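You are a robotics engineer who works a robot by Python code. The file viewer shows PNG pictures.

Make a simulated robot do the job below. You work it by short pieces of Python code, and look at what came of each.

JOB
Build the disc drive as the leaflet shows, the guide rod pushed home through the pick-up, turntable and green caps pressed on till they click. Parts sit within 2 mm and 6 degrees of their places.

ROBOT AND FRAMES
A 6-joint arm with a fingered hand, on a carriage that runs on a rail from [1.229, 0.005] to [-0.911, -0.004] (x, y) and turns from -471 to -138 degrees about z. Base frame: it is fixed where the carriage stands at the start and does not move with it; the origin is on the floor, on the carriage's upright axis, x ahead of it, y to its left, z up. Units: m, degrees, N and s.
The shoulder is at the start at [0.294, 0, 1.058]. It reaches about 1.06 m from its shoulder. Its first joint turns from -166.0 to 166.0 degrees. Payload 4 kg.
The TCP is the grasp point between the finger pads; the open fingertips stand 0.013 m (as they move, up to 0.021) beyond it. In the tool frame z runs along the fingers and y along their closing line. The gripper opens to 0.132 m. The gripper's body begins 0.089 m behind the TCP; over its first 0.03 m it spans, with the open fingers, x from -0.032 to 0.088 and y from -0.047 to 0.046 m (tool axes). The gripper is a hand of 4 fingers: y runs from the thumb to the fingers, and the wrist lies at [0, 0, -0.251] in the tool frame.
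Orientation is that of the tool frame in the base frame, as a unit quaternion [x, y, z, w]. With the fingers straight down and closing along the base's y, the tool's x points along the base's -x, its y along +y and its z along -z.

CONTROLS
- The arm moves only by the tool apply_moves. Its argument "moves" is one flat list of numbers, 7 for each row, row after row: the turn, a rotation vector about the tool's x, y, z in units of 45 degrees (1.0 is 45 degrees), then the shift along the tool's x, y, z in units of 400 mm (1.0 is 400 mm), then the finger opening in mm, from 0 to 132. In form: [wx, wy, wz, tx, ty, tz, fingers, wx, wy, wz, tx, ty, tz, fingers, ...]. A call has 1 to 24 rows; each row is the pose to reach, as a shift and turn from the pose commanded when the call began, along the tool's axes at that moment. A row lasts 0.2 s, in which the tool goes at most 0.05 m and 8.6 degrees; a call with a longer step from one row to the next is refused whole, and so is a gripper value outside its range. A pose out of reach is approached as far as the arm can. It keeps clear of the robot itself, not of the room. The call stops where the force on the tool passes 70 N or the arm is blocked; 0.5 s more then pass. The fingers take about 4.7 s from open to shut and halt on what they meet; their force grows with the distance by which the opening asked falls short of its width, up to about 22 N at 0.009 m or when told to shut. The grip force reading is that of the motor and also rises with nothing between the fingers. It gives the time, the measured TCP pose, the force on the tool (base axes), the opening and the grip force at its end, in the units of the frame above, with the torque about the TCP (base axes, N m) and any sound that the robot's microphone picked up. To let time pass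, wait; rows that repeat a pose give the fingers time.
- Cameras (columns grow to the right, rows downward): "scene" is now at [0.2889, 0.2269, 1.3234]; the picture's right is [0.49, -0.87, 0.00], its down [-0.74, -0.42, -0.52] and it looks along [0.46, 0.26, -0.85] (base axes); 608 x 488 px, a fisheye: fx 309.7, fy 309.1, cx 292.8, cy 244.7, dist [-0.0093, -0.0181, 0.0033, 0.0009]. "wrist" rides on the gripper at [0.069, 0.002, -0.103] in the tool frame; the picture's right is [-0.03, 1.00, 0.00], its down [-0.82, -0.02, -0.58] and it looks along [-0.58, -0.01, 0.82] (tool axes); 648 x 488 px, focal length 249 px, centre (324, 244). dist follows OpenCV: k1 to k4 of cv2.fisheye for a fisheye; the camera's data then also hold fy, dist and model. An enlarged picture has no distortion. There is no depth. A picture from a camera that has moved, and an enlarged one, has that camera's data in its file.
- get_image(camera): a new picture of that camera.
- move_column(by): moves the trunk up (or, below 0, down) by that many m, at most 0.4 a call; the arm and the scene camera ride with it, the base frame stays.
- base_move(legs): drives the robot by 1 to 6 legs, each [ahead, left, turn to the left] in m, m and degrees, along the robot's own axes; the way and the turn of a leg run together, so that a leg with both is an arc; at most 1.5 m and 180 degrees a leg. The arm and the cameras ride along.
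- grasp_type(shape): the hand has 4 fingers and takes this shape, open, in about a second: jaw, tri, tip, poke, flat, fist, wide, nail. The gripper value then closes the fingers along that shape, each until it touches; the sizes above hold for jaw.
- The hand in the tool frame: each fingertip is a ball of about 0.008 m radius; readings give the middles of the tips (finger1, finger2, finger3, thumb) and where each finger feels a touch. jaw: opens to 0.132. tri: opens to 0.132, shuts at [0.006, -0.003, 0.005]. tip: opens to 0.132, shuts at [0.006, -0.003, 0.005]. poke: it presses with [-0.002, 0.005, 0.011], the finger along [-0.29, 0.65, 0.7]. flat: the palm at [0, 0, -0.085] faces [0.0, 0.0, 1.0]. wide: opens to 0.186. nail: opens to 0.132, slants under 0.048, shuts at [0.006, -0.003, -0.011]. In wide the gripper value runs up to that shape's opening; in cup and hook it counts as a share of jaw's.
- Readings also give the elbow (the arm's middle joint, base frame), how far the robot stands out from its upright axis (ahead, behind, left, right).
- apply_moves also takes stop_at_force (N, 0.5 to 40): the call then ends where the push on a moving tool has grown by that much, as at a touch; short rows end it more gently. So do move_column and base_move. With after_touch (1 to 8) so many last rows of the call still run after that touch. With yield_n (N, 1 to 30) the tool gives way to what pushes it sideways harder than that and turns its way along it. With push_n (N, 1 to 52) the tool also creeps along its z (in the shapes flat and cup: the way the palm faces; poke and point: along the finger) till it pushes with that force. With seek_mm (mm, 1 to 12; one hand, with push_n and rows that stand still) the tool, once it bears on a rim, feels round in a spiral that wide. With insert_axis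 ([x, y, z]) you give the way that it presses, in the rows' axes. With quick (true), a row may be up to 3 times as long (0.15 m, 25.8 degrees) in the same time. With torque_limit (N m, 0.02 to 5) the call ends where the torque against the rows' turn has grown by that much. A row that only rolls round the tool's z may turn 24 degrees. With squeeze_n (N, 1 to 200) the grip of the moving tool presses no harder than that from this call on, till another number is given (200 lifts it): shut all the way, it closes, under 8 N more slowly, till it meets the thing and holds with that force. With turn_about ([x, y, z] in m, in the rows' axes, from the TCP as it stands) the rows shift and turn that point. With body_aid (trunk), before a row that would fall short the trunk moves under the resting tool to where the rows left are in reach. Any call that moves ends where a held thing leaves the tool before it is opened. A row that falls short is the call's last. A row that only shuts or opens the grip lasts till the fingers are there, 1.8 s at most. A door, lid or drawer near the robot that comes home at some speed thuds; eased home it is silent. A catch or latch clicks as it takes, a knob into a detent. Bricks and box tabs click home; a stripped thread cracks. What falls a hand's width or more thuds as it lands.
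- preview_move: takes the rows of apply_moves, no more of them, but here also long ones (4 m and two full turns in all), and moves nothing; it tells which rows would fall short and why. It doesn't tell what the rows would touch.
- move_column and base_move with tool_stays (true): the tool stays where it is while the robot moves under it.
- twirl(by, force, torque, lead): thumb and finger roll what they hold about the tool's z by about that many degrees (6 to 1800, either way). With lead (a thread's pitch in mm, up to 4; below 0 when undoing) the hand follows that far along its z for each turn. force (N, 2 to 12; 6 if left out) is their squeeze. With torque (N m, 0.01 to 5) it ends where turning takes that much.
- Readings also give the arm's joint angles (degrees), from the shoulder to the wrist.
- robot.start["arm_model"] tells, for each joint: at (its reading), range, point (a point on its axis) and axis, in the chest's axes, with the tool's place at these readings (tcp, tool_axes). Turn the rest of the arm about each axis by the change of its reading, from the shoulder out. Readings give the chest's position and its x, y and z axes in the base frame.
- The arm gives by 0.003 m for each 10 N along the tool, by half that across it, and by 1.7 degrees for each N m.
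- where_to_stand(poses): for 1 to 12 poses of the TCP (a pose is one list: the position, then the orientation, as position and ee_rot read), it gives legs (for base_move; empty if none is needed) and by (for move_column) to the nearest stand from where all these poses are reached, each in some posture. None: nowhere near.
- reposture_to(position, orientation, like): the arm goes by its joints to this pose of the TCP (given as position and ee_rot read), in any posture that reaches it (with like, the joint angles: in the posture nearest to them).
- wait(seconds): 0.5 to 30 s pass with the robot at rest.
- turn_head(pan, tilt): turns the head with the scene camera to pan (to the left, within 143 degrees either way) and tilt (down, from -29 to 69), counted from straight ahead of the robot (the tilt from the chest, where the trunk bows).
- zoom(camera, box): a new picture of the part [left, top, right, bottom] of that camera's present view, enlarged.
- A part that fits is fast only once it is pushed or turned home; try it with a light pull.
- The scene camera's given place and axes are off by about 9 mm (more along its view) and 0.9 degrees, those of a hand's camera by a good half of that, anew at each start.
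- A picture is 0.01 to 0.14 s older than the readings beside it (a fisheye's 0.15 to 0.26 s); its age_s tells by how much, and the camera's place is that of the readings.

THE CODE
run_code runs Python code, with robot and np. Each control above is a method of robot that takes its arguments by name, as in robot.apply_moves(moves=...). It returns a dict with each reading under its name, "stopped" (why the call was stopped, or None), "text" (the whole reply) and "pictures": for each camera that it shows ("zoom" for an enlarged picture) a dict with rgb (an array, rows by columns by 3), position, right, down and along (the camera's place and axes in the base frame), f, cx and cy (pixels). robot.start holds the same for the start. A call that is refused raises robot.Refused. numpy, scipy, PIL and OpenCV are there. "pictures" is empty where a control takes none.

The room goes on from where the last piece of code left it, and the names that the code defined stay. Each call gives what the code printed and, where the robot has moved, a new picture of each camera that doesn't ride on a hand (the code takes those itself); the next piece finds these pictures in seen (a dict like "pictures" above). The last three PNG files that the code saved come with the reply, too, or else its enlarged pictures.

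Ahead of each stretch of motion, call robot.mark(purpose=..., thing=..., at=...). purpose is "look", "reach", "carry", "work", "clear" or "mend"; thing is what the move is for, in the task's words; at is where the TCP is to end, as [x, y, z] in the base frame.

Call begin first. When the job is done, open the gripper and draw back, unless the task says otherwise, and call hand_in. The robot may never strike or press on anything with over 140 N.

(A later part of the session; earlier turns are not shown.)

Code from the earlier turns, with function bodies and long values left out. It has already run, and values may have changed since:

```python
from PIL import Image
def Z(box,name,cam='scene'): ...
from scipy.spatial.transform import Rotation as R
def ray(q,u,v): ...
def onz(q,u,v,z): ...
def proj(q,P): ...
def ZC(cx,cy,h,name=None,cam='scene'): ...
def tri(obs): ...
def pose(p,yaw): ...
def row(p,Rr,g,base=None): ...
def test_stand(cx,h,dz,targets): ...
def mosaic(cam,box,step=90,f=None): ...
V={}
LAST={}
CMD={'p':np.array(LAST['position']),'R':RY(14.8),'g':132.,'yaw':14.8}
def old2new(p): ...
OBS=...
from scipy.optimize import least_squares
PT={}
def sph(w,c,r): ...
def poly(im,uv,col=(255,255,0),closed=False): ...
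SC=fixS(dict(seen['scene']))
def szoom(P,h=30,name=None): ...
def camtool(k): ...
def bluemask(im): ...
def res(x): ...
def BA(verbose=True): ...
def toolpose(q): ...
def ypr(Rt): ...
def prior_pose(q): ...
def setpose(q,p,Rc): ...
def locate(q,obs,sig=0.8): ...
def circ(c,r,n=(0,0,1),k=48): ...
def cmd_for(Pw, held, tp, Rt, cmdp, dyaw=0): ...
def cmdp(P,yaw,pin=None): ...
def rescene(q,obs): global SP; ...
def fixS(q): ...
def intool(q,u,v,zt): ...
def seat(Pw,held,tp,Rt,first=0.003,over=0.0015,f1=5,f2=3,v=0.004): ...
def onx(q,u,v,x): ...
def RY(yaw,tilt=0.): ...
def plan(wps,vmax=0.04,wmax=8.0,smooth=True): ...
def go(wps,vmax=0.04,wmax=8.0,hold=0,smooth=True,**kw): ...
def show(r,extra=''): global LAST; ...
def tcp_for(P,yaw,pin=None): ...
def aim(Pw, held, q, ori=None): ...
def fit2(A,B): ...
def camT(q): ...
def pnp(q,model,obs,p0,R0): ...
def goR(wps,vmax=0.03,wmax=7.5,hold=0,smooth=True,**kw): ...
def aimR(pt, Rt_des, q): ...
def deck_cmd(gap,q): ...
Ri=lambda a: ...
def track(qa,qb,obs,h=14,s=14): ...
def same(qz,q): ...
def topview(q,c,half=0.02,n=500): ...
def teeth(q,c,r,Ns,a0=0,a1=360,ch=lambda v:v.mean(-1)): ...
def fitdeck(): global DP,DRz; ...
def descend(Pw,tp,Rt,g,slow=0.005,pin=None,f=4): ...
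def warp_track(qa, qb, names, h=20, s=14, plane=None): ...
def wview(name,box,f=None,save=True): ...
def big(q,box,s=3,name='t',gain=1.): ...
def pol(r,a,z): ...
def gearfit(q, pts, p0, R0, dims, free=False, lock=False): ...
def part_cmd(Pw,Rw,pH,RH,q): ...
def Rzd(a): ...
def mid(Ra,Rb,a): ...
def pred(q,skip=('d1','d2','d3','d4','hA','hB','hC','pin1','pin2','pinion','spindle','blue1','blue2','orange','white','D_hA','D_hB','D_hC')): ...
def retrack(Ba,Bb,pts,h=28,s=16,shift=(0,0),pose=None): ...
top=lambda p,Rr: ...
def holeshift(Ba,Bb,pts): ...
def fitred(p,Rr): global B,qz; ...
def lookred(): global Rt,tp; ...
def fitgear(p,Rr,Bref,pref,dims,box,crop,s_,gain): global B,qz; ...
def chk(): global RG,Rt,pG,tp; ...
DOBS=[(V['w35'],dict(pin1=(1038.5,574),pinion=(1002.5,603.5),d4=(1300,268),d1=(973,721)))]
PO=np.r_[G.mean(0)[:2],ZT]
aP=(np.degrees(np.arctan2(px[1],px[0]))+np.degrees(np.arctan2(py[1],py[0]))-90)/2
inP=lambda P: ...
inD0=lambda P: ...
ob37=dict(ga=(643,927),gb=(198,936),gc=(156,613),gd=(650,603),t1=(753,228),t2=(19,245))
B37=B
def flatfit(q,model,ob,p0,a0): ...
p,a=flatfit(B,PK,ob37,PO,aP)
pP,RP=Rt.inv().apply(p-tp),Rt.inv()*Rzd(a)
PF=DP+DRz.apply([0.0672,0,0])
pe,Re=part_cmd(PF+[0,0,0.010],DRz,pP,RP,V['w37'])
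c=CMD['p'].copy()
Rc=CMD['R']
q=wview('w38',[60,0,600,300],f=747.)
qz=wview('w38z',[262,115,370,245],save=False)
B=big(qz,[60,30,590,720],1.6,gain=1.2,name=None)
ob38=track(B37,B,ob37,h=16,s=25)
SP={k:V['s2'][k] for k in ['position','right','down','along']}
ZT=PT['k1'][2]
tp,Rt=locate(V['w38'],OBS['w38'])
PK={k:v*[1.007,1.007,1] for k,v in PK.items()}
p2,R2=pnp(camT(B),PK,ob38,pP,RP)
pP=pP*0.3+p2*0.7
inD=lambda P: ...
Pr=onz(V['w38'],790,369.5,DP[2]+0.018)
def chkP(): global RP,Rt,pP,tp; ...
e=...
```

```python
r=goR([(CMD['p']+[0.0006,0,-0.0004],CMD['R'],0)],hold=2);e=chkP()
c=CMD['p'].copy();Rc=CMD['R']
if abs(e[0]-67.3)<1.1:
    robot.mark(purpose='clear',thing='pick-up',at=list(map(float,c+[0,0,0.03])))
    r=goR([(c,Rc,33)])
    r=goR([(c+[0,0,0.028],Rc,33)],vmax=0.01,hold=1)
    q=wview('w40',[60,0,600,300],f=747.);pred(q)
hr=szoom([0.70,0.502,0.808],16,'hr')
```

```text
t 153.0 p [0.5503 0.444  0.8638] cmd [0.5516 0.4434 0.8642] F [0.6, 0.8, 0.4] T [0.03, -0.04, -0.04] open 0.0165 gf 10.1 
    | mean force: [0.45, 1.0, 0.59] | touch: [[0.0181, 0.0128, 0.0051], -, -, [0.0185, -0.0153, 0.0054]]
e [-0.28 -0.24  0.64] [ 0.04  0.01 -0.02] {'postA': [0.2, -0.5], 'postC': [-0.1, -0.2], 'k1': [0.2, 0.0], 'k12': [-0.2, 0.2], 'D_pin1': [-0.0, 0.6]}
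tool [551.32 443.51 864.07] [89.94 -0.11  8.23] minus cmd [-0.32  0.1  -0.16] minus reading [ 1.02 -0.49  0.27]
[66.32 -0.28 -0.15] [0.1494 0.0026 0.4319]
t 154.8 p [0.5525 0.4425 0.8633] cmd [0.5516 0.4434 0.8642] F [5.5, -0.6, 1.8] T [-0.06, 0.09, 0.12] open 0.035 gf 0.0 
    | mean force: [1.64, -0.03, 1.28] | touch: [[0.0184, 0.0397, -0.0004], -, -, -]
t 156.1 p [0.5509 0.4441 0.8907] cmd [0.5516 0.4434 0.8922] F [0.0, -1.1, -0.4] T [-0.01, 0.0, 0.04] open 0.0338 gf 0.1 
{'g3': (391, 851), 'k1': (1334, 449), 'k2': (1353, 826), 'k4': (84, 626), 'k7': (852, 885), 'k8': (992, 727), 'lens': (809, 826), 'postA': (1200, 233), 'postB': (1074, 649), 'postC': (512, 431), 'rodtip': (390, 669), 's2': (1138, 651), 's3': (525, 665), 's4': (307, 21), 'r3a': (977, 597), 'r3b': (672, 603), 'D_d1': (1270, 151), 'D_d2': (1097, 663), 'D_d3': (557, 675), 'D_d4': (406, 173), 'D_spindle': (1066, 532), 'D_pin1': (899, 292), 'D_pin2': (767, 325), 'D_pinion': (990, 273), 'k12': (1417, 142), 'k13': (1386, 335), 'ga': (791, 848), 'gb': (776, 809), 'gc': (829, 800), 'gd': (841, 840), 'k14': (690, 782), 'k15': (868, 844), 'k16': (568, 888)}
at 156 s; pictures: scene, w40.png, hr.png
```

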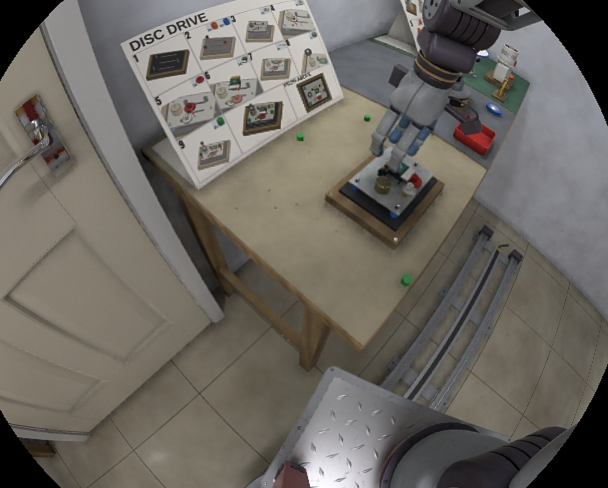

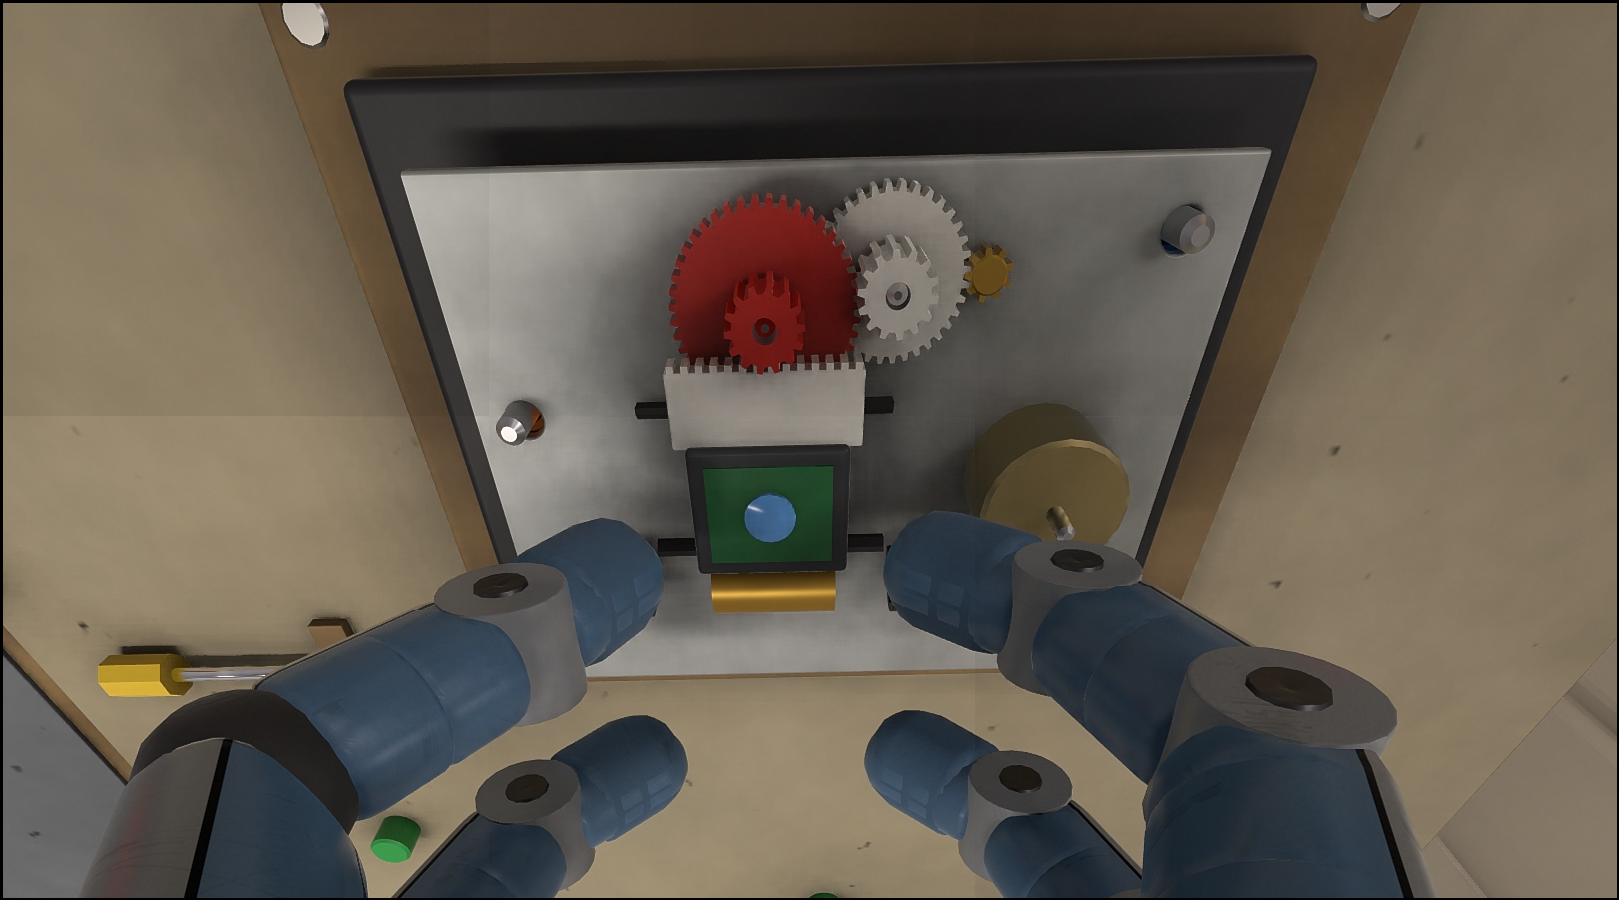

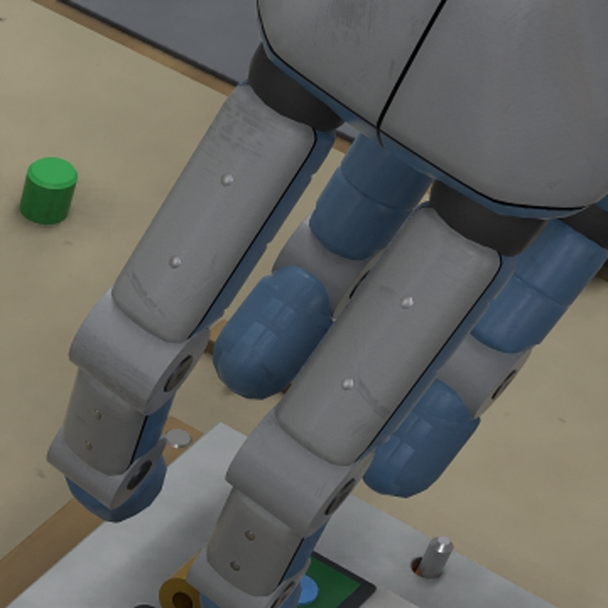

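```python
OBS['w40']=dict(postA=(1199.5,235.5),postC=(509,434),k1=(1335,450.5),k12=(1419,143),k13=(1387,337.5),k4=(82.5,626),k8=(991,728),g3=(391.5,850))
tp,Rt=locate(V['w40'],OBS['w40']);OFF=tp-CMD['p']
DOBS=[(V['w40'],dict(pin1=(898,295),pin2=(764.5,328),pinion=(990,275.5),d1=(1272,152),d4=(401,175)))];fitdeck()
p,a=flatfit(V['w40'],PK,dict(ga=(832,560),gb=(712,563),gc=(703,468.5),gd=(833,466)),DP+[0.067,0,0],0);print(inD(p),a)
qz=same(wview('wz',[80,185,188,266],save=False),V['w40'])
b1=big(qz,[20,130,420,330],2.5,name=None);b2=big(V['s0'],[1130,270,1330,470],2.5,name=None);b3=big(V['s1'],[1270,270,1470,470],2.5,name=None)
Image.fromarray(np.vstack([b1['rgb'],np.hstack([b2['rgb'],b3['rgb']])])).save('t.png')
```

```text
e [-0.5  -0.3  -0.46] [ 0.24 -0.09  0.04] {'postA': [0.1, 0.3], 'postC': [0.2, -0.3], 'k1': [-0.2, 0.0], 'k12': [-0.1, -0.0], 'k13': [0.1, -0.6], 'k4': [0.6, 0.0], 'k8': [0.3, 0.1], 'g3': [-1.5, 0.4]}
tool [551.74 443.46 891.31] [89.93 -0.1   8.25] minus cmd [ 0.09  0.05 -0.92] minus reading [ 0.84 -0.64  0.61]
deck [485.1713 428.0263 844.6198] 0.15507389856126566 rel posts [-0.6673  0.6716 -7.6714] [-0.7 -0.5  0.6  0.  -0.4 -0.2 -1.  -0.1  1.6 -0.3  1. ]
flat [-0.6  0.1  0.5 -0.3 -0.3  0.3  0.3 -0.1]
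[66.3  -0.26  0.  ] 0.17026173486714347
at 156 s; pictures: t.png
```

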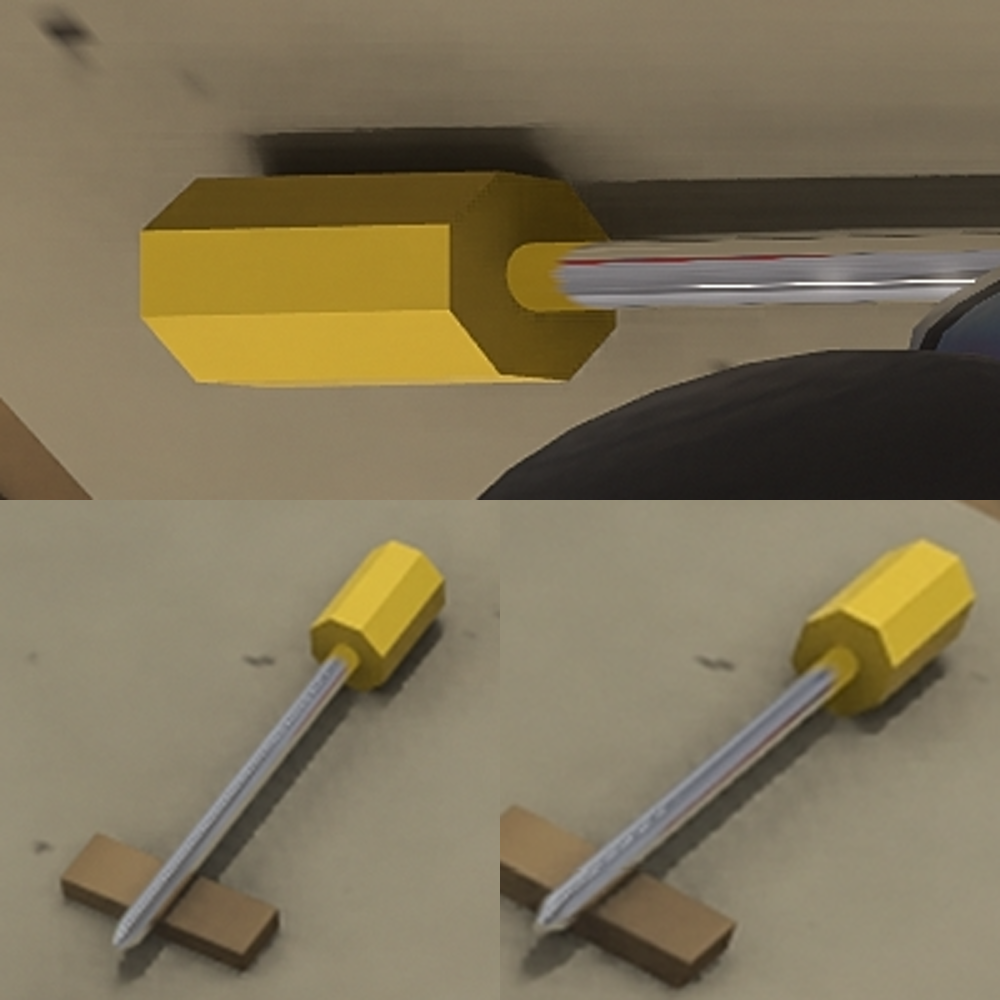

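```python
HP={}
for n,(a,b,c_) in dict(ftop=((500,374),(333,120),(343,109)),f45=((448,310),(360,132),(379,130)),f90=((449,224),(380,157),(391,168)),rtop=((195,381),(392,41),(421,40)),r45=((140,317),(422,52),(459,58)),r90=((141,231),(444,80),(473,93))).items():
    P,e=tri([(b1,*a),(b2,*b),(b3,*c_)]);HP[n]=P;print(n,(P-[0,0,ZT])*1000,e)
print('tip',(PT['rodtip']-[0,0,ZT])*1000,tri([(b2,116,444),(b3,38,428)]))
print('turn',(PT['turn']-[0,0,ZT])*1000,'g3',(PT['g3']-[0,0,ZT])*1000,'g1',(PT['g1']-[0,0,ZT])*1000,'g2',(PT['g2']-[0,0,ZT])*1000)
b4=big(V['s0'],[1364,215,1484,335],4,name=None,gain=1.6);b5=big(V['s1'],[1550,240,1670,360],4,name=None,gain=1.6);b6=big(V['w11'],[952,925,1032,990],6,name=None,gain=1.6)
Image.fromarray(np.hstack([b4['rgb'],b5['rgb'],np.pad(b6['rgb'],((0,90),(0,0),(0,0)))])).save('t.png')
```

```text
ftop [731.9477 505.219   12.5818] [0.1 0.2 0.1]
f45 [731.9667 500.4283  12.4278] [0.1 0.1 0.2]
f90 [732.8382 497.6728   8.1336] [0.2 0.2 0.1]
rtop [750.7184 506.0267  11.8131] [0.2 0.1 0. ]
r45 [750.6091 500.9392  11.9955] [0.1 0.1 0.1]
r90 [750.4512 497.4224   8.6611] [0.2 0.2 0.4]
tip [668.7159 502.8597   5.69  ] (array([0.6701, 0.5037, 0.8069]), array([0.4, 0.4]))
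turn [782.9101 467.1434  16.1331] g3 [697.7921 583.6345  11.0575] g1 [414.6689 311.2577  11.1404] g2 [536.8863 638.4133  10.9982]
at 156 s; pictures: t.png
```

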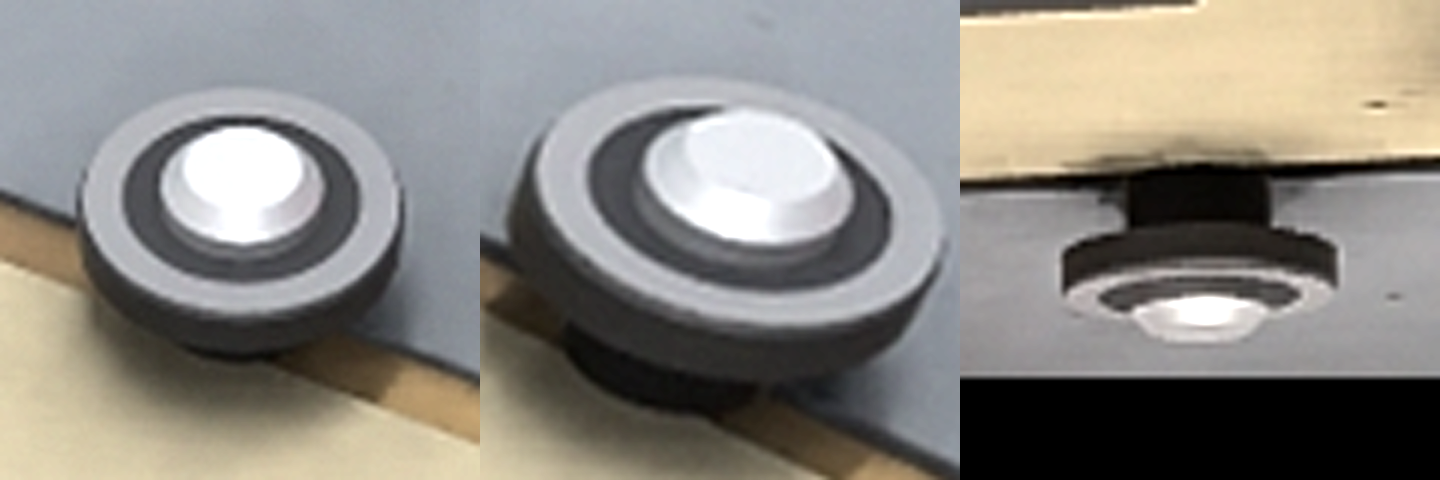

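```python
PRD=np.array([0.7273,0.5032,ZT+0.008]);MIDN=np.array([0,0,-0.011]);o=(0,0)
robot.mark(purpose='reach',thing='guide rod',at=list(map(float,tcp_for(PRD,o,MIDN))))
c=CMD['p'].copy()
r=goR([(c+[0.02,0.006,0.025],RY(75,6),33)],vmax=0.02)
r=show(robot.grasp_type(shape='nail'));CMD['g']=24.
r=goR([(cmdp(PRD+[-0.05,-0.015,0.08],(20,1),MIDN),RY(20,1),24),(cmdp(PRD+[0,0,0.025],o,MIDN),RY(*o),24)],vmax=0.014,wmax=6,hold=2)
q=wview('w41',[60,0,600,330],f=747.);pred(q);print(r['fingertips'])
```

```text
t 157.1 p [0.5712 0.4494 0.9168] cmd [0.5716 0.4494 0.9172] F [-0.2, -1.0, -0.5] T [-0.04, 0.02, 0.01] open 0.0331 gf 0.0 
t 158.0 p [0.571  0.4495 0.9166] cmd [0.5716 0.4494 0.9172] F [0.1, 0.6, -0.9] T [-0.01, -0.01, -0.01] open 0.124 gf 0.0 
t 161.6 p [0.7274 0.5031 0.8237] cmd [0.7272 0.5032 0.825 ] F [0.3, 0.4, 0.0] T [0.0, -0.02, 0.0] open 0.0247 gf 0.0 
    | mean force: [0.23, 0.01, -0.21]
{'g3': (1296, 488), 'k4': (712, 754), 'rodtip': (759, 271), 'turn': (612, 905)}
[[0.0177, 0.0202, -0.0105], [-0.0177, 0.0202, -0.0106], [-0.0182, -0.0194, -0.0104], [0.0177, -0.0205, -0.0113]]
at 162 s; pictures: scene, w41.png
```

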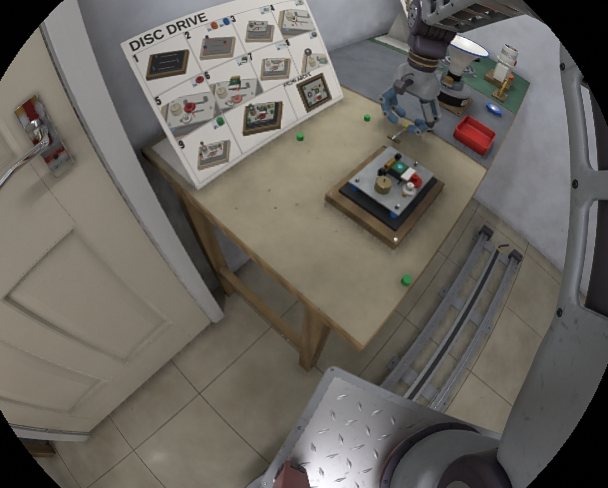

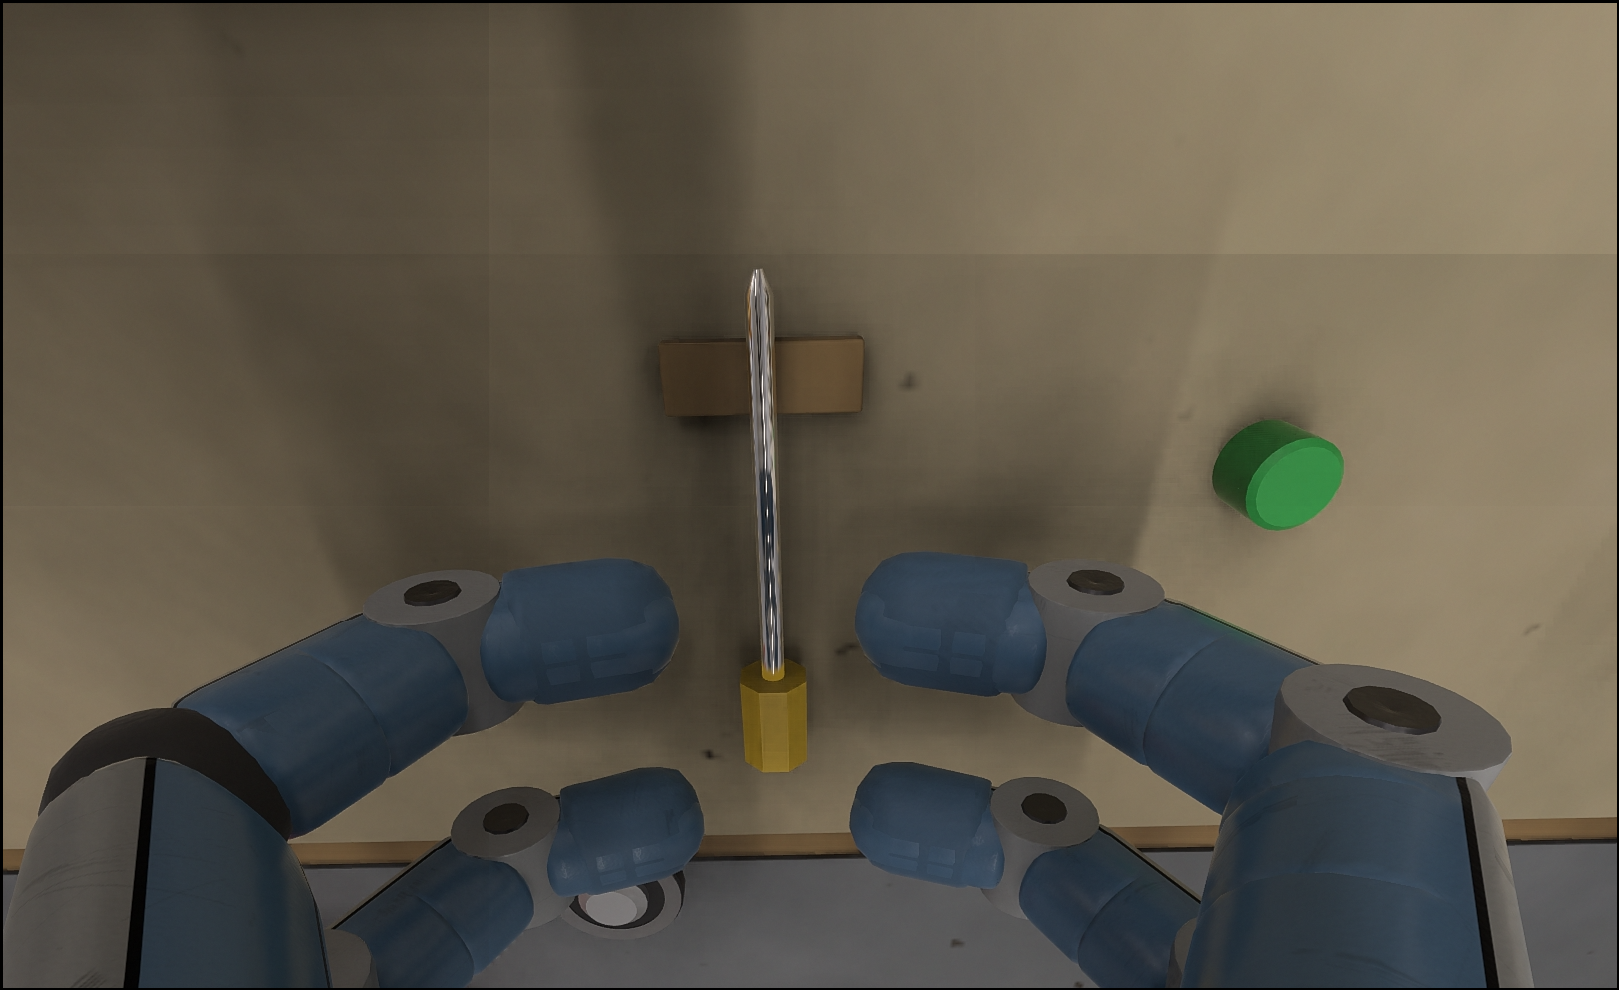

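```python
OBS['w41']=dict(g3=(1298,486),k4=(709.5,754),rodtip=(758,269),turn=(611,906),k17=(909,381),k18=(845,650),k19=(957,943),hf1=(785,691.5),hf2=(762.5,692.5),hr1=(788.5,770.5),hr2=(765,771.5))
OBS['s0'].update(k17=(1147,409),k18=(1233.5,334),k19=(1463,170));OBS['s1'].update(k17=(1244,396),k18=(1355,335),k19=(1528,154))
back=lambda b,q,uv:((uv[0]-b['cx'])*q['f']/b['f']+q['cx'],(uv[1]-b['cy'])*q['f']/b['f']+q['cy'])
for n,(a,b,c_) in dict(hf1=((500,374),(333,120),(343,109)),hf2=((448,310),(360,132),(379,130)),hr1=((195,381),(392,41),(421,40)),hr2=((140,317),(422,52),(459,58))).items():
    OBS['w40'][n]=back(b1,V['w40'],a);OBS['s0'][n]=back(b2,V['s0'],b);OBS['s1'][n]=back(b3,V['s1'],c_)
for v in ['w41','s0','s1']: OBS[v].pop('k19')
BA(False);SP={k:V['s2'][k] for k in ['position','right','down','along']};SC.update(SP);ZT=PT['k1'][2];fitdeck()
tp,Rt=locate(V['w41'],OBS['w41']);OFF=tp-CMD['p']
for n in ['rodtip','hf1','hf2','hr1','hr2','turn']: print(n,(PT[n]-[0,0,ZT])*1000)
print('shaft dia',np.linalg.norm(onz(V['w41'],746,310,ZT+0.006)-onz(V['w41'],774,310,ZT+0.006)))
hf=(PT['hf1']+PT['hf2'])/2;hr_=(PT['hr1']+PT['hr2'])/2
PRD=np.array([hr_[0]-0.0058-0.018,hf[1],ZT+0.0062])
r=descend(PRD,tp,Rt,22,slow=0.004,pin=MIDN,f=5)
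q=wview('w42',[60,0,600,330],f=747.,save=False)
tp,Rt=locate(q,{**warp_track(V['w41'],q,['k17','k4','rodtip','hf1'],h=14),**warp_track(V['w41'],q,['g3'],h=50)});print((tp+Rt.apply(MIDN)-np.r_[PRD[:2],ZT])*1000)
Image.fromarray(q['rgb'][280:990,400:1150]).save('t.png')
```

```text
scene [ 3.23 -3.54 25.75] [-0.2   0.17  0.41]
wrist [1.49 2.46 2.76] [-0.23  0.74 -0.07]
deck [485.1803 428.011  844.6866] 0.15586524032224566 rel posts [-0.6721  0.681  -7.682 ] [-0.6 -0.4  0.6  0.1 -0.4 -0.2 -1.  -0.1  1.4 -0.3  0.9]
e [ 0.31  0.24 -0.3 ] [-0.02 -0.    0.04] {'g3': [-0.3, -0.1], 'k4': [0.1, 0.1], 'rodtip': [-0.0, 0.0], 'turn': [-0.0, -0.3], 'k17': [0.2, 0.0], 'k18': [1.1, -0.7], 'hf1': [-0.1, -0.1], 'hf2': [-0.7, 0.5], 'hr1': [0.2, 0.1], 'hr2': [-0.3, 0.4]}
tool [726.74 502.89 823.62] [ 0.12 -0.18 -0.07] minus cmd [-0.47 -0.27 -1.42] minus reading [-0.66 -0.21 -0.08]
rodtip [668.7938 502.8577   5.5558]
hf1 [732.0868 505.3071  12.3375]
hf2 [733.0499 501.1519  11.2577]
hr1 [750.2481 505.6827  12.0764]
hr2 [750.8395 501.0648  11.6207]
turn [783.3558 467.2187  15.8201]
shaft dia 0.0038699631842165926
delta [  0.0366   0.3298 -26.1887]
t 163.4 p [0.7262 0.5026 0.7991] cmd [0.7272 0.5035 0.7989] F [-1.1, -0.1, 1.6] T [0.01, 0.02, -0.02] open 0.0233 gf 0.1 
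    | touch: [[0.0186, 0.0176, -0.0031], -, -, -]
e [-0.36 -0.61 -0.62] [-0.05 -0.02  0.09] {'k17': [-0.2, -0.2], 'rodtip': [-0.0, 0.0], 'hf1': [0.3, 0.1], 'g3': [-0.1, 0.0]}
tool [727.08 503.29 799.04] [ 0.2  -0.31 -0.09] minus cmd [-0.16 -0.2   0.19] minus reading [ 0.88  0.69 -0.06]
[0.2762 0.076  7.8067]
at 163 s; pictures: scene, t.png
```

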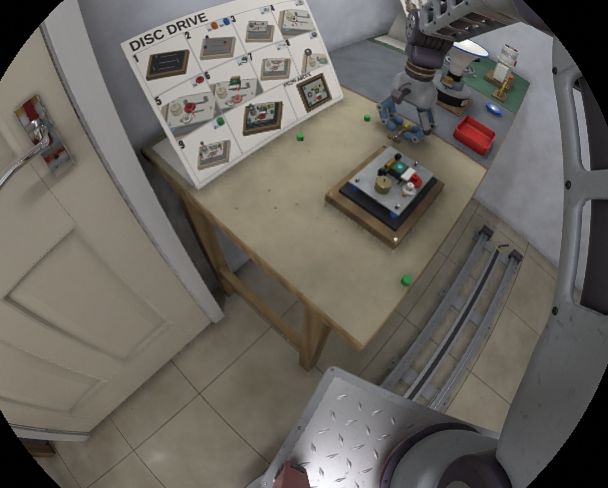

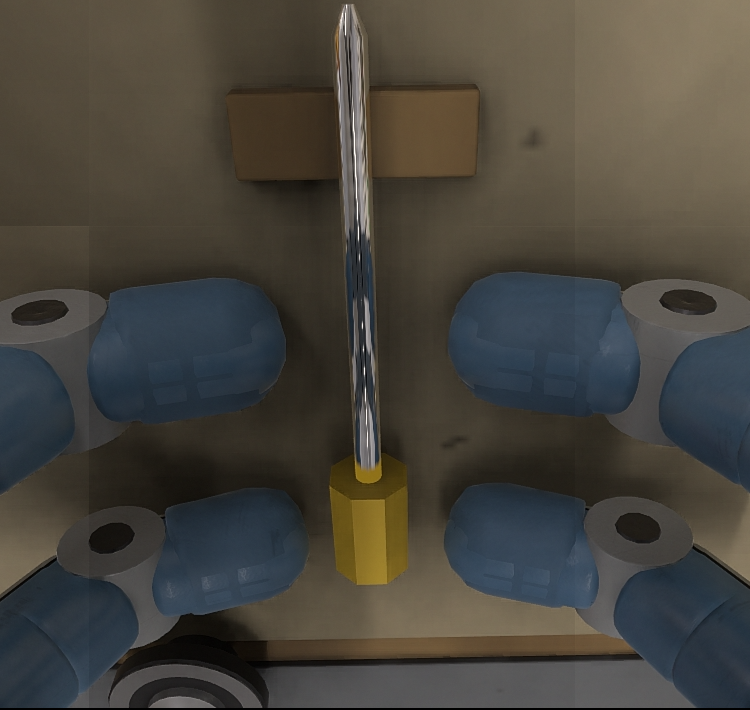

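```python
r=goR([(CMD['p'],CMD['R'],0)],hold=5,squeeze_n=6,push_n=6)
print(r['fingertips'])
def lookrod(name):
    global tp,Rt
    q=wview(name,[60,0,600,330],f=747.,save=False)
    tp,Rt=locate(q,{**warp_track(V['w41'],q,['k17','k18'],h=14),**warp_track(V['w41'],q,['g3'],h=50)});print((tp+Rt.apply(MIDN)-np.r_[PRD[:2],ZT])*1000)
    Image.fromarray(q['rgb'][250:990,400:1150]).save('t.png');return q
q=lookrod('w43')
```

```text
t 165.9 p [0.7282 0.5042 0.797 ] cmd [0.7292 0.5051 0.7968] F [0.4, -0.7, 7.3] T [-0.02, 0.02, 0.02] open 0.0059 gf 6.1 
    | mean force: [-0.01, 0.16, 5.32] | touch: [[0.0173, 0.0023, -0.0088], [-0.018, 0.0069, -0.0089], [-0.0183, -0.0094, -0.009], [0.0181, -0.0036, -0.009]]
[[0.0176, 0.0082, -0.0127], [-0.0186, 0.0109, -0.0124], [-0.018, -0.0117, -0.0121], [0.0183, -0.0093, -0.0116]]
e [ 0.7  -0.81 -0.36] [-0.   -0.02  0.06] {'k17': [-0.4, -0.3], 'k18': [0.6, 0.2], 'g3': [-0.1, 0.2]}
tool [727.1  503.23 797.84] [ 0.2  -0.35 -0.04] minus cmd [-2.14 -1.85  1.09] minus reading [-1.1  -0.97  0.84]
[0.2906 0.0095 6.6108]
at 166 s; pictures: scene, t.png
```

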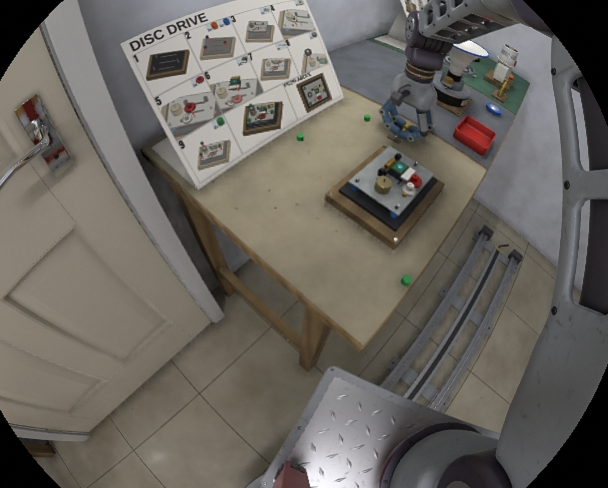

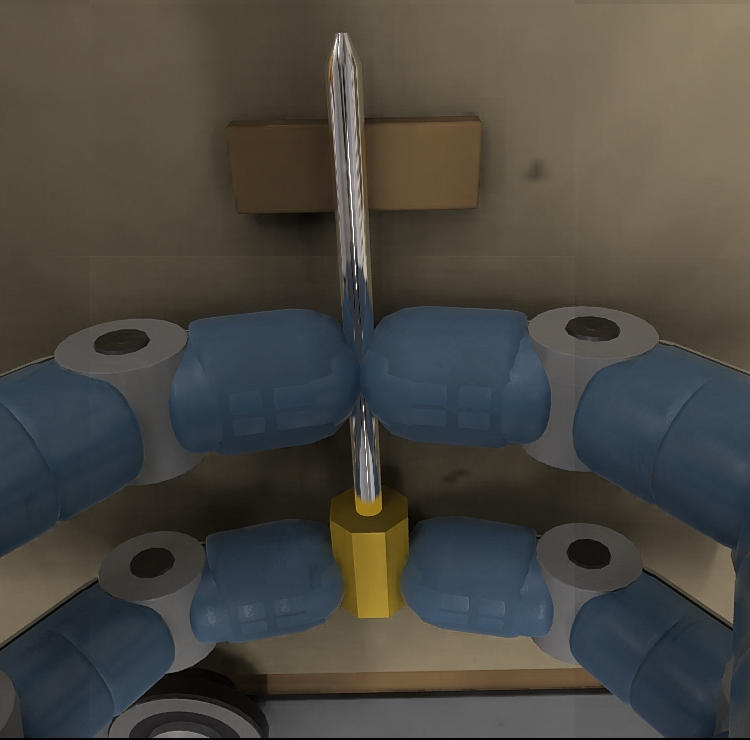

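```python
EYE=DP+DRz.apply([0.0978,0.018,0.010])
robot.mark(purpose='carry',thing='guide rod',at=list(map(float,EYE+[0.029,0,-0.010])))
r=goR([(CMD['p']+[0,0,0.011],CMD['R'],0)],vmax=0.003,hold=3)
print(r['fingertips'])
q=lookrod('w44')
hr=szoom([0.70,0.502,0.815],16,'hr')
```

```text
t 167.4 p [0.7258 0.502  0.8059] cmd [0.7292 0.5051 0.8078] F [-1.0, -0.3, 0.4] T [0.0, 0.03, 0.01] open 0.0058 gf 6.2 
    | mean force: [0.1, -0.17, 0.16] | touch: [[0.0185, 0.0015, -0.01], [-0.0194, 0.007, -0.0117], [-0.0178, -0.0076, -0.0116], [0.0179, -0.0038, -0.01]]
[[0.0176, 0.0082, -0.0127], [-0.0186, 0.0109, -0.0124], [-0.0179, -0.0126, -0.0112], [0.0183, -0.0093, -0.0116]]
e [-0.85 -1.19 -0.55] [-0.01 -0.01  0.03] {'k17': [-0.1, -0.1], 'g3': [-0.0, -0.0]}
tool [726.89 502.94 806.21] [ 0.18 -0.3  -0.12] minus cmd [-2.35 -2.15 -1.54] minus reading [1.09 0.94 0.31]
[ 0.0931 -0.2695 14.9798]
at 167 s; pictures: scene, t.png, hr.png
```

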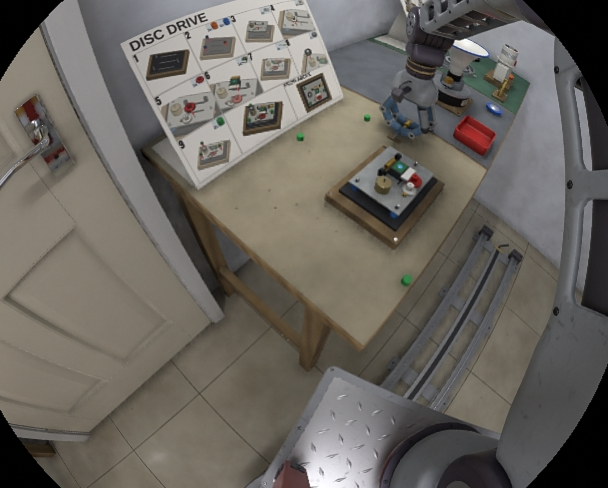

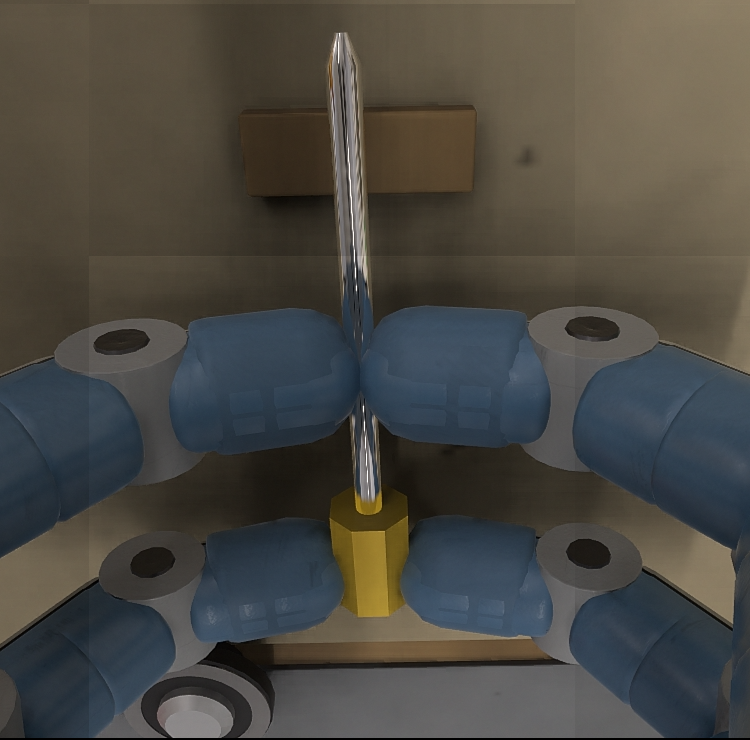

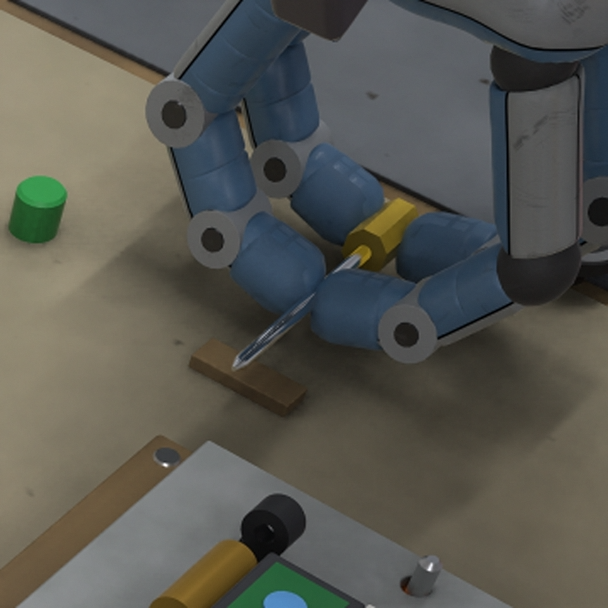

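```python
def rescene2(q,obs):
    R0=R.from_matrix(np.array([SP[k] for k in ['right','down','along']]).T);p0=SP['position']
    def res(e):
        setpose(q,p0+e[:3],R.from_rotvec(e[3:])*R0);return np.r_[(proj(q,np.array([PT[n] for n in obs]))-np.array(list(obs.values()))).ravel()/0.7,e[:3]/0.0003,e[3:]/0.001]
    s=least_squares(res,np.zeros(6),x_scale=0.001);print('scene',s.x*1000,np.round(res(s.x)[:-6]*0.7,1));return q
rescene2(hr,dict(g3=(41,191.5),s3=(167,456.5),postC=(429.5,562)))
q=V['w44']
Pt,e1=tri([(q,740,283),(hr,234.5,367)]);Ph,e2=tri([(q,769,757),(hr,361,252)])
tipT,hT=Rt.inv().apply(Pt-tp),Rt.inv().apply(Ph-tp);print(tipT*1000,e1,hT*1000,e2,np.linalg.norm(Pt-Ph))
def rod_cmd(tipW,q,roll=0.):
    tp,Rt=toolpose(q);a=Rt.apply(hT-tipT);a/=np.linalg.norm(a);b=DRz.apply([1,0,0])
    Rn=R.from_rotvec(b*np.radians(roll))*R.from_rotvec(np.cross(a,b))*Rt
    return aimR(np.array(tipW)-Rn.apply(tipT),Rn,q)
pe,Re=rod_cmd(EYE+[0.012,0,0.002],q,roll=-4);print(pe,ypr(Re))
```

```text
scene [ 0.0468 -0.096   0.1309 -0.7221 -0.2003  0.6536] [-0.6  0.3 -0.6  0.3  1.1 -0.5]
[ 58.4145  -1.1348 -10.3085] [0.1 0.1] [ -4.7635   0.0611 -10.4277] [0.2 0.2] 0.06318940952984209
[0.6557 0.4479 0.8478] [-1.09  0.41 -4.  ]
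at 167 s; pictures: none, as the robot has not moved
```

```python
pe,Re=rod_cmd(EYE+[0.016,0,0.001],q,roll=-4)
c=CMD['p'].copy();Rc=CMD['R']
r=goR([(c+[-0.002,-0.003,0.03],Rc,0),(pe+[0.035,0.012,0.012],mid(Rc,Re,0.8),0),(pe+[0.012,0,0.002],Re,0),(pe,Re,0)],vmax=0.012,hold=3)
q=wview('w45',[60,0,600,330],f=747.);pred(q,skip=('d1','d2','d3','d4','hA','hB','hC','pin1','pin2','pinion','spindle','blue1','blue2','orange','white','D_hA','D_hB','D_hC','ga','gb','gc','gd','lens','hf1','hf2','hr1','hr2','rodtip','red','red2'))
hr=szoom(EYE+[0.02,0,0],16,'hr')
```

```text
t 170.3 p [0.6586 0.446  0.8457] cmd [0.6597 0.4479 0.8468] F [-0.4, -0.5, 0.6] T [-0.02, 0.03, -0.01] open 0.005 gf 6.6 
    | mean force: [-0.21, -0.09, -0.14] | touch: [[0.0179, 0.0013, -0.0098], [-0.0177, 0.0061, -0.0118], [-0.0181, -0.0066, -0.0121], [0.0181, -0.0031, -0.0096]]
{'g3': (1417, 762), 'k4': (949, 897), 'postC': (463, 251), 's3': (1057, 414), 's4': (286, 433), 'r3b': (921, 32), 'D_d3': (998, 305), 'D_d4': (238, 331), 'k11': (35, 392), 'k14': (1553, 106), 'k17': (1139, 682), 'k18': (1065, 835)}
at 170 s; pictures: scene, w45.png, hr.png
```

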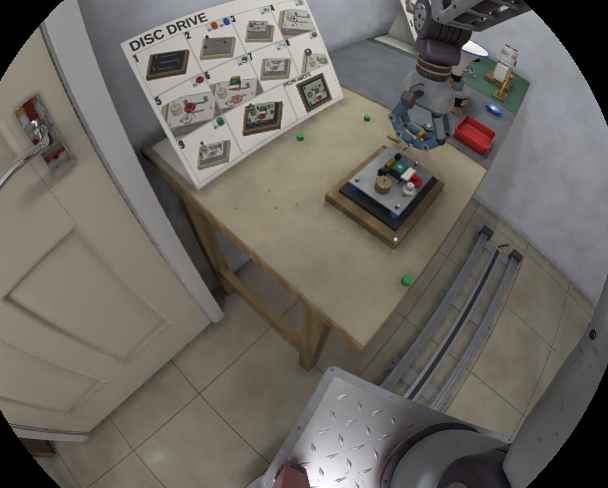

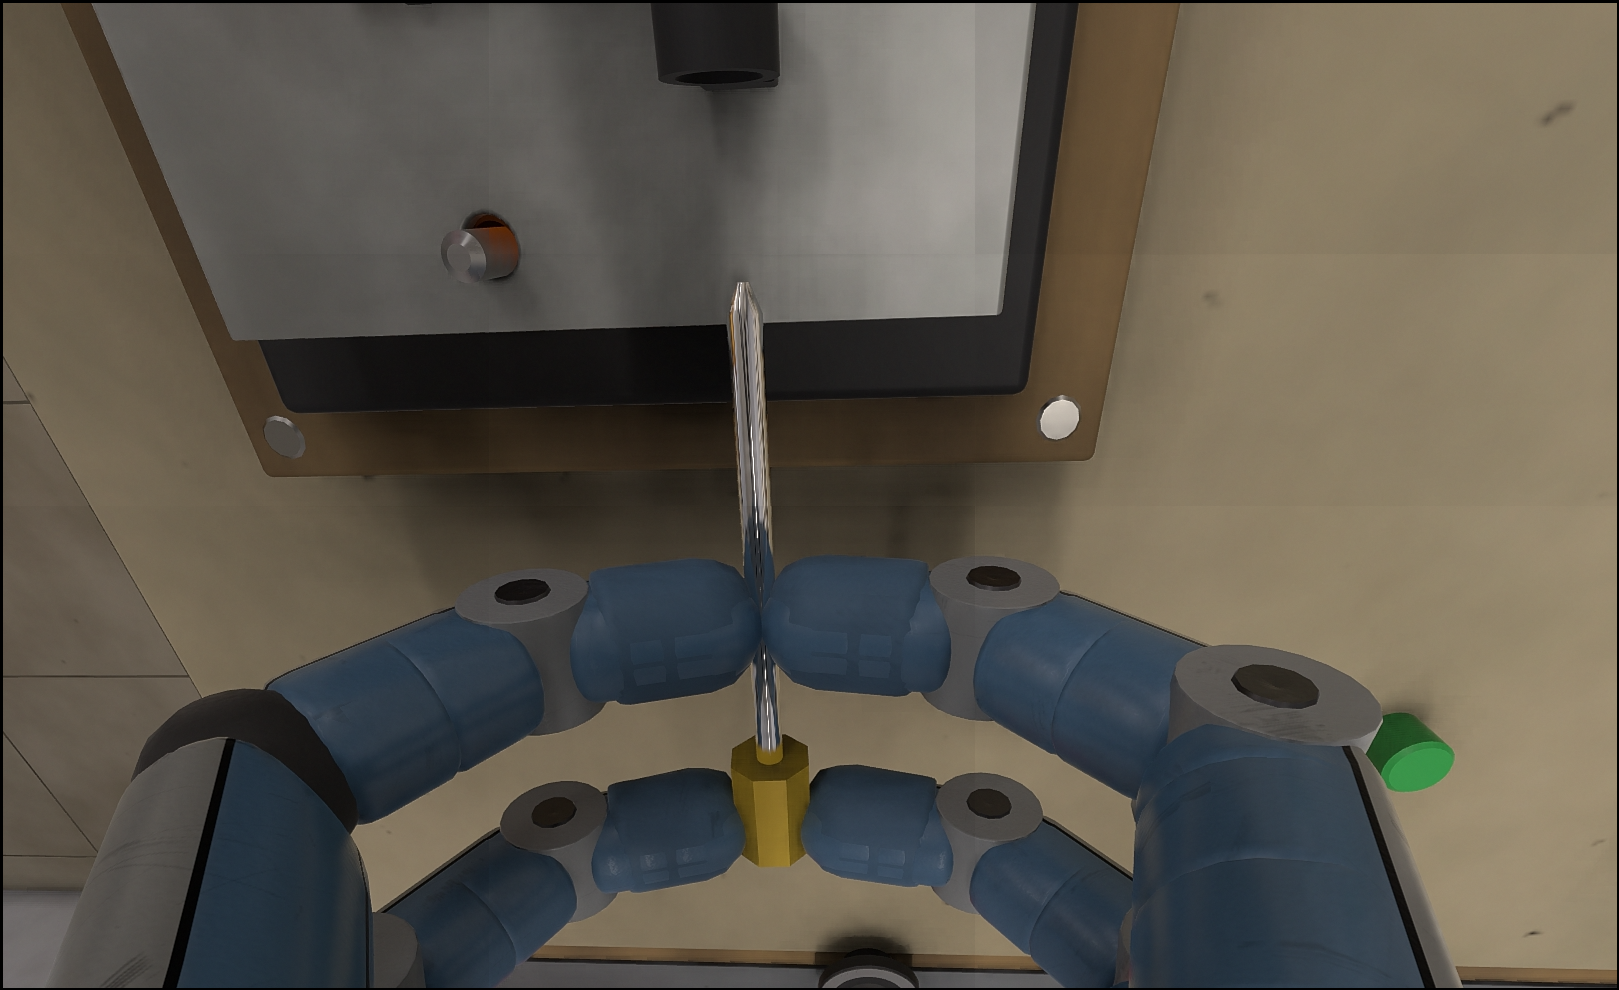

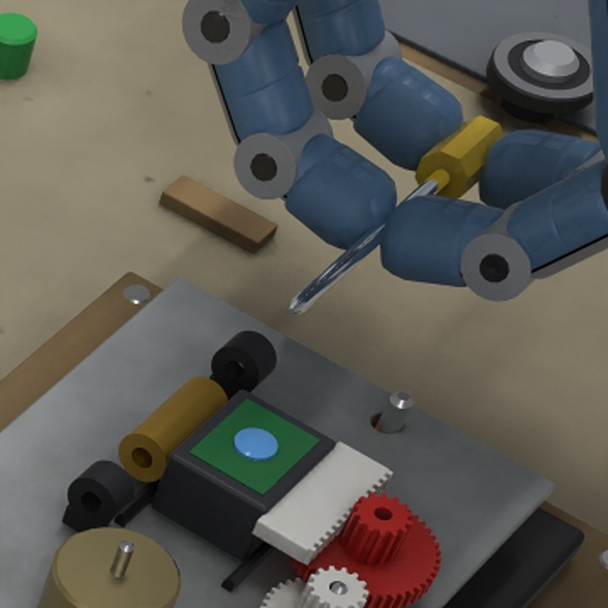

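```python
OBS['w45']=dict(postC=(459,256.5),s3=(1059.5,419.5),s4=(281.5,438),g3=(1419,769))
q=V['w45'];tp,Rt=locate(q,OBS['w45'])
rescene2(hr,dict(s3=(137,293.5),postC=(401.5,398),turn=(552,53),D_pin1=(339,588),D_spindle=(126,546)))
Pt,e1=tri([(q,741.5,282.5),(hr,292,311)]);Ph,e2=tri([(q,770,753),(hr,440,178)])
print('tip',inD(Pt),e1,inD(tp+Rt.apply(tipT)),'handle',inD(Ph),e2,inD(tp+Rt.apply(hT)))
print('eyelet mouth',inD(onz(q,719.5,77,DP[2]+0.010)))
def onDx(q,u,v,x):
    o=DRz.inv().apply(q['position']-DP);d=DRz.inv().apply(ray(q,u,v));return np.round((o+d*(x-o[0])/d[0])*1000,2)
print('tube end',onDx(hr,142,457,0.0541),'eye1',onDx(hr,89.5,501,0.0363),'eye2',onDx(hr,234,370,0.0908))
print(proj(q,PT['D_d3']),proj(q,PT['D_d4']))
```

```text
e [-0.45  0.08 -1.55] [ 0.03 -0.05  0.09] {'postC': [0.1, -0.1], 's3': [-0.4, 0.3], 's4': [0.1, -0.1], 'g3': [0.3, -0.2]}
tool [658.4  446.74 845.55] [-0.93  0.33 -3.75] minus cmd [-1.29 -1.12 -1.29] minus reading [-0.2   0.74 -0.15]
scene [ 0.1443 -0.0837  0.0321 -0.1324  0.2872  0.1316] [ 0.2 -0.5  0.1 -0.5 -0.6  0.6  0.2  0.4  0.1 -0. ]
tip [114.94  18.95  10.96] [0.2 0.2] [114.91  18.93  11.49] handle [178.06  18.67  10.9 ] [0.3 0.3] [178.1   18.91  11.24]
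eyelet mouth [98.11 18.12 10.  ]
tube end [54.1  17.41 10.43] eye1 [36.3  18.36  9.72] eye2 [90.8  18.04 10.16]
[999.7459 311.405 ] [231.6502 336.5059]
at 170 s; pictures: none, as the robot has not moved
```

```python
tipT,hT=Rt.inv().apply(Pt-tp)*0.7+tipT*0.3,Rt.inv().apply(Ph-tp)*0.7+hT*0.3
robot.mark(purpose='work',thing='guide rod (through eyelet and pick-up)',at=list(map(float,np.array(LAST['position'])+[-0.046,-0.001,-0.001])))
def chkR():
    global tp,Rt,q
    q=wview('w46',[60,0,600,330],f=747.,save=False)
    ob=warp_track(V['w45'],q,['postC','s3','s4','D_d3','D_d4'],h=24,s=18)
    tp,Rt=locate(q,{k:v for k,v in ob.items()});e=inD(tp+Rt.apply(tipT));print('tip',e,'handle',inD(tp+Rt.apply(hT)));return e
c=CMD['p'].copy()
r=goR([(c+[-0.005,-0.0009,-0.0010],CMD['R'],0),(c+[-0.015,-0.0009,-0.0010],CMD['R'],0)],vmax=0.004,smooth=False,hold=1)
e=chkR()
if abs(e[1]-17.9)<1.2 and abs(e[2]-10.1)<1.2:
    c=CMD['p']+np.array([0,17.85-e[1],10.1-e[2]])*0.0008
    r=goR([(c+[-0.004,0,0],CMD['R'],0),(c+[(80.5-e[0])/1000,0,0],CMD['R'],0)],vmax=0.003,smooth=False,stop_at_force=3)
    e=chkR()
Image.fromarray(q['rgb'][0:900,250:1300]).save('t.png')
hr=szoom(EYE+[0.02,0,0],16,'hr')
```

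```text
t 171.6 p [0.6435 0.4451 0.8435] cmd [0.6447 0.447  0.8458] F [0.0, -0.6, 0.1] T [0.03, 0.0, 0.02] open 0.005 gf 6.5 
    | touch: [[0.0179, 0.001, -0.0089], [-0.0192, 0.0062, -0.0125], [-0.0184, -0.0064, -0.012], [0.0178, -0.0027, -0.0102]]
e [-0.59 -0.02  0.07] [ 0.11 -0.04  0.01] {'s3': [0.1, 0.1], 's4': [0.6, 0.2], 'D_d3': [-0.1, -0.0], 'D_d4': [-0.4, -0.3]}
tool [643.04 445.62 843.62] [-0.91  0.31 -3.75] minus cmd [-1.65 -1.34 -2.22] minus reading [-0.46  0.52  0.12]
tip [99.56 17.84  9.17] handle [162.7   17.66   9.07]
t 173.4 p [0.6226 0.4447 0.8451] cmd [0.6256 0.447  0.8466] F [-0.1, 0.8, -0.6] T [0.0, -0.01, -0.01] open 0.0049 gf 6.4 
    | touch: [[0.0186, 0.0009, -0.0084], [-0.0185, 0.0061, -0.0124], [-0.018, -0.0062, -0.012], [0.0182, -0.0029, -0.0097]]
e [ 0.01  0.75 -0.54] [ 0.02 -0.   -0.01] {'D_d4': [0.1, -0.0]}
tool [624.4  446.04 846.09] [-0.96  0.37 -3.84] minus cmd [-1.23 -0.93 -0.49] minus reading [1.8  1.34 0.99]
tip [80.93 18.38 11.7 ] handle [144.07  18.15  11.53]
at 173 s; pictures: scene, t.png, hr.png
```

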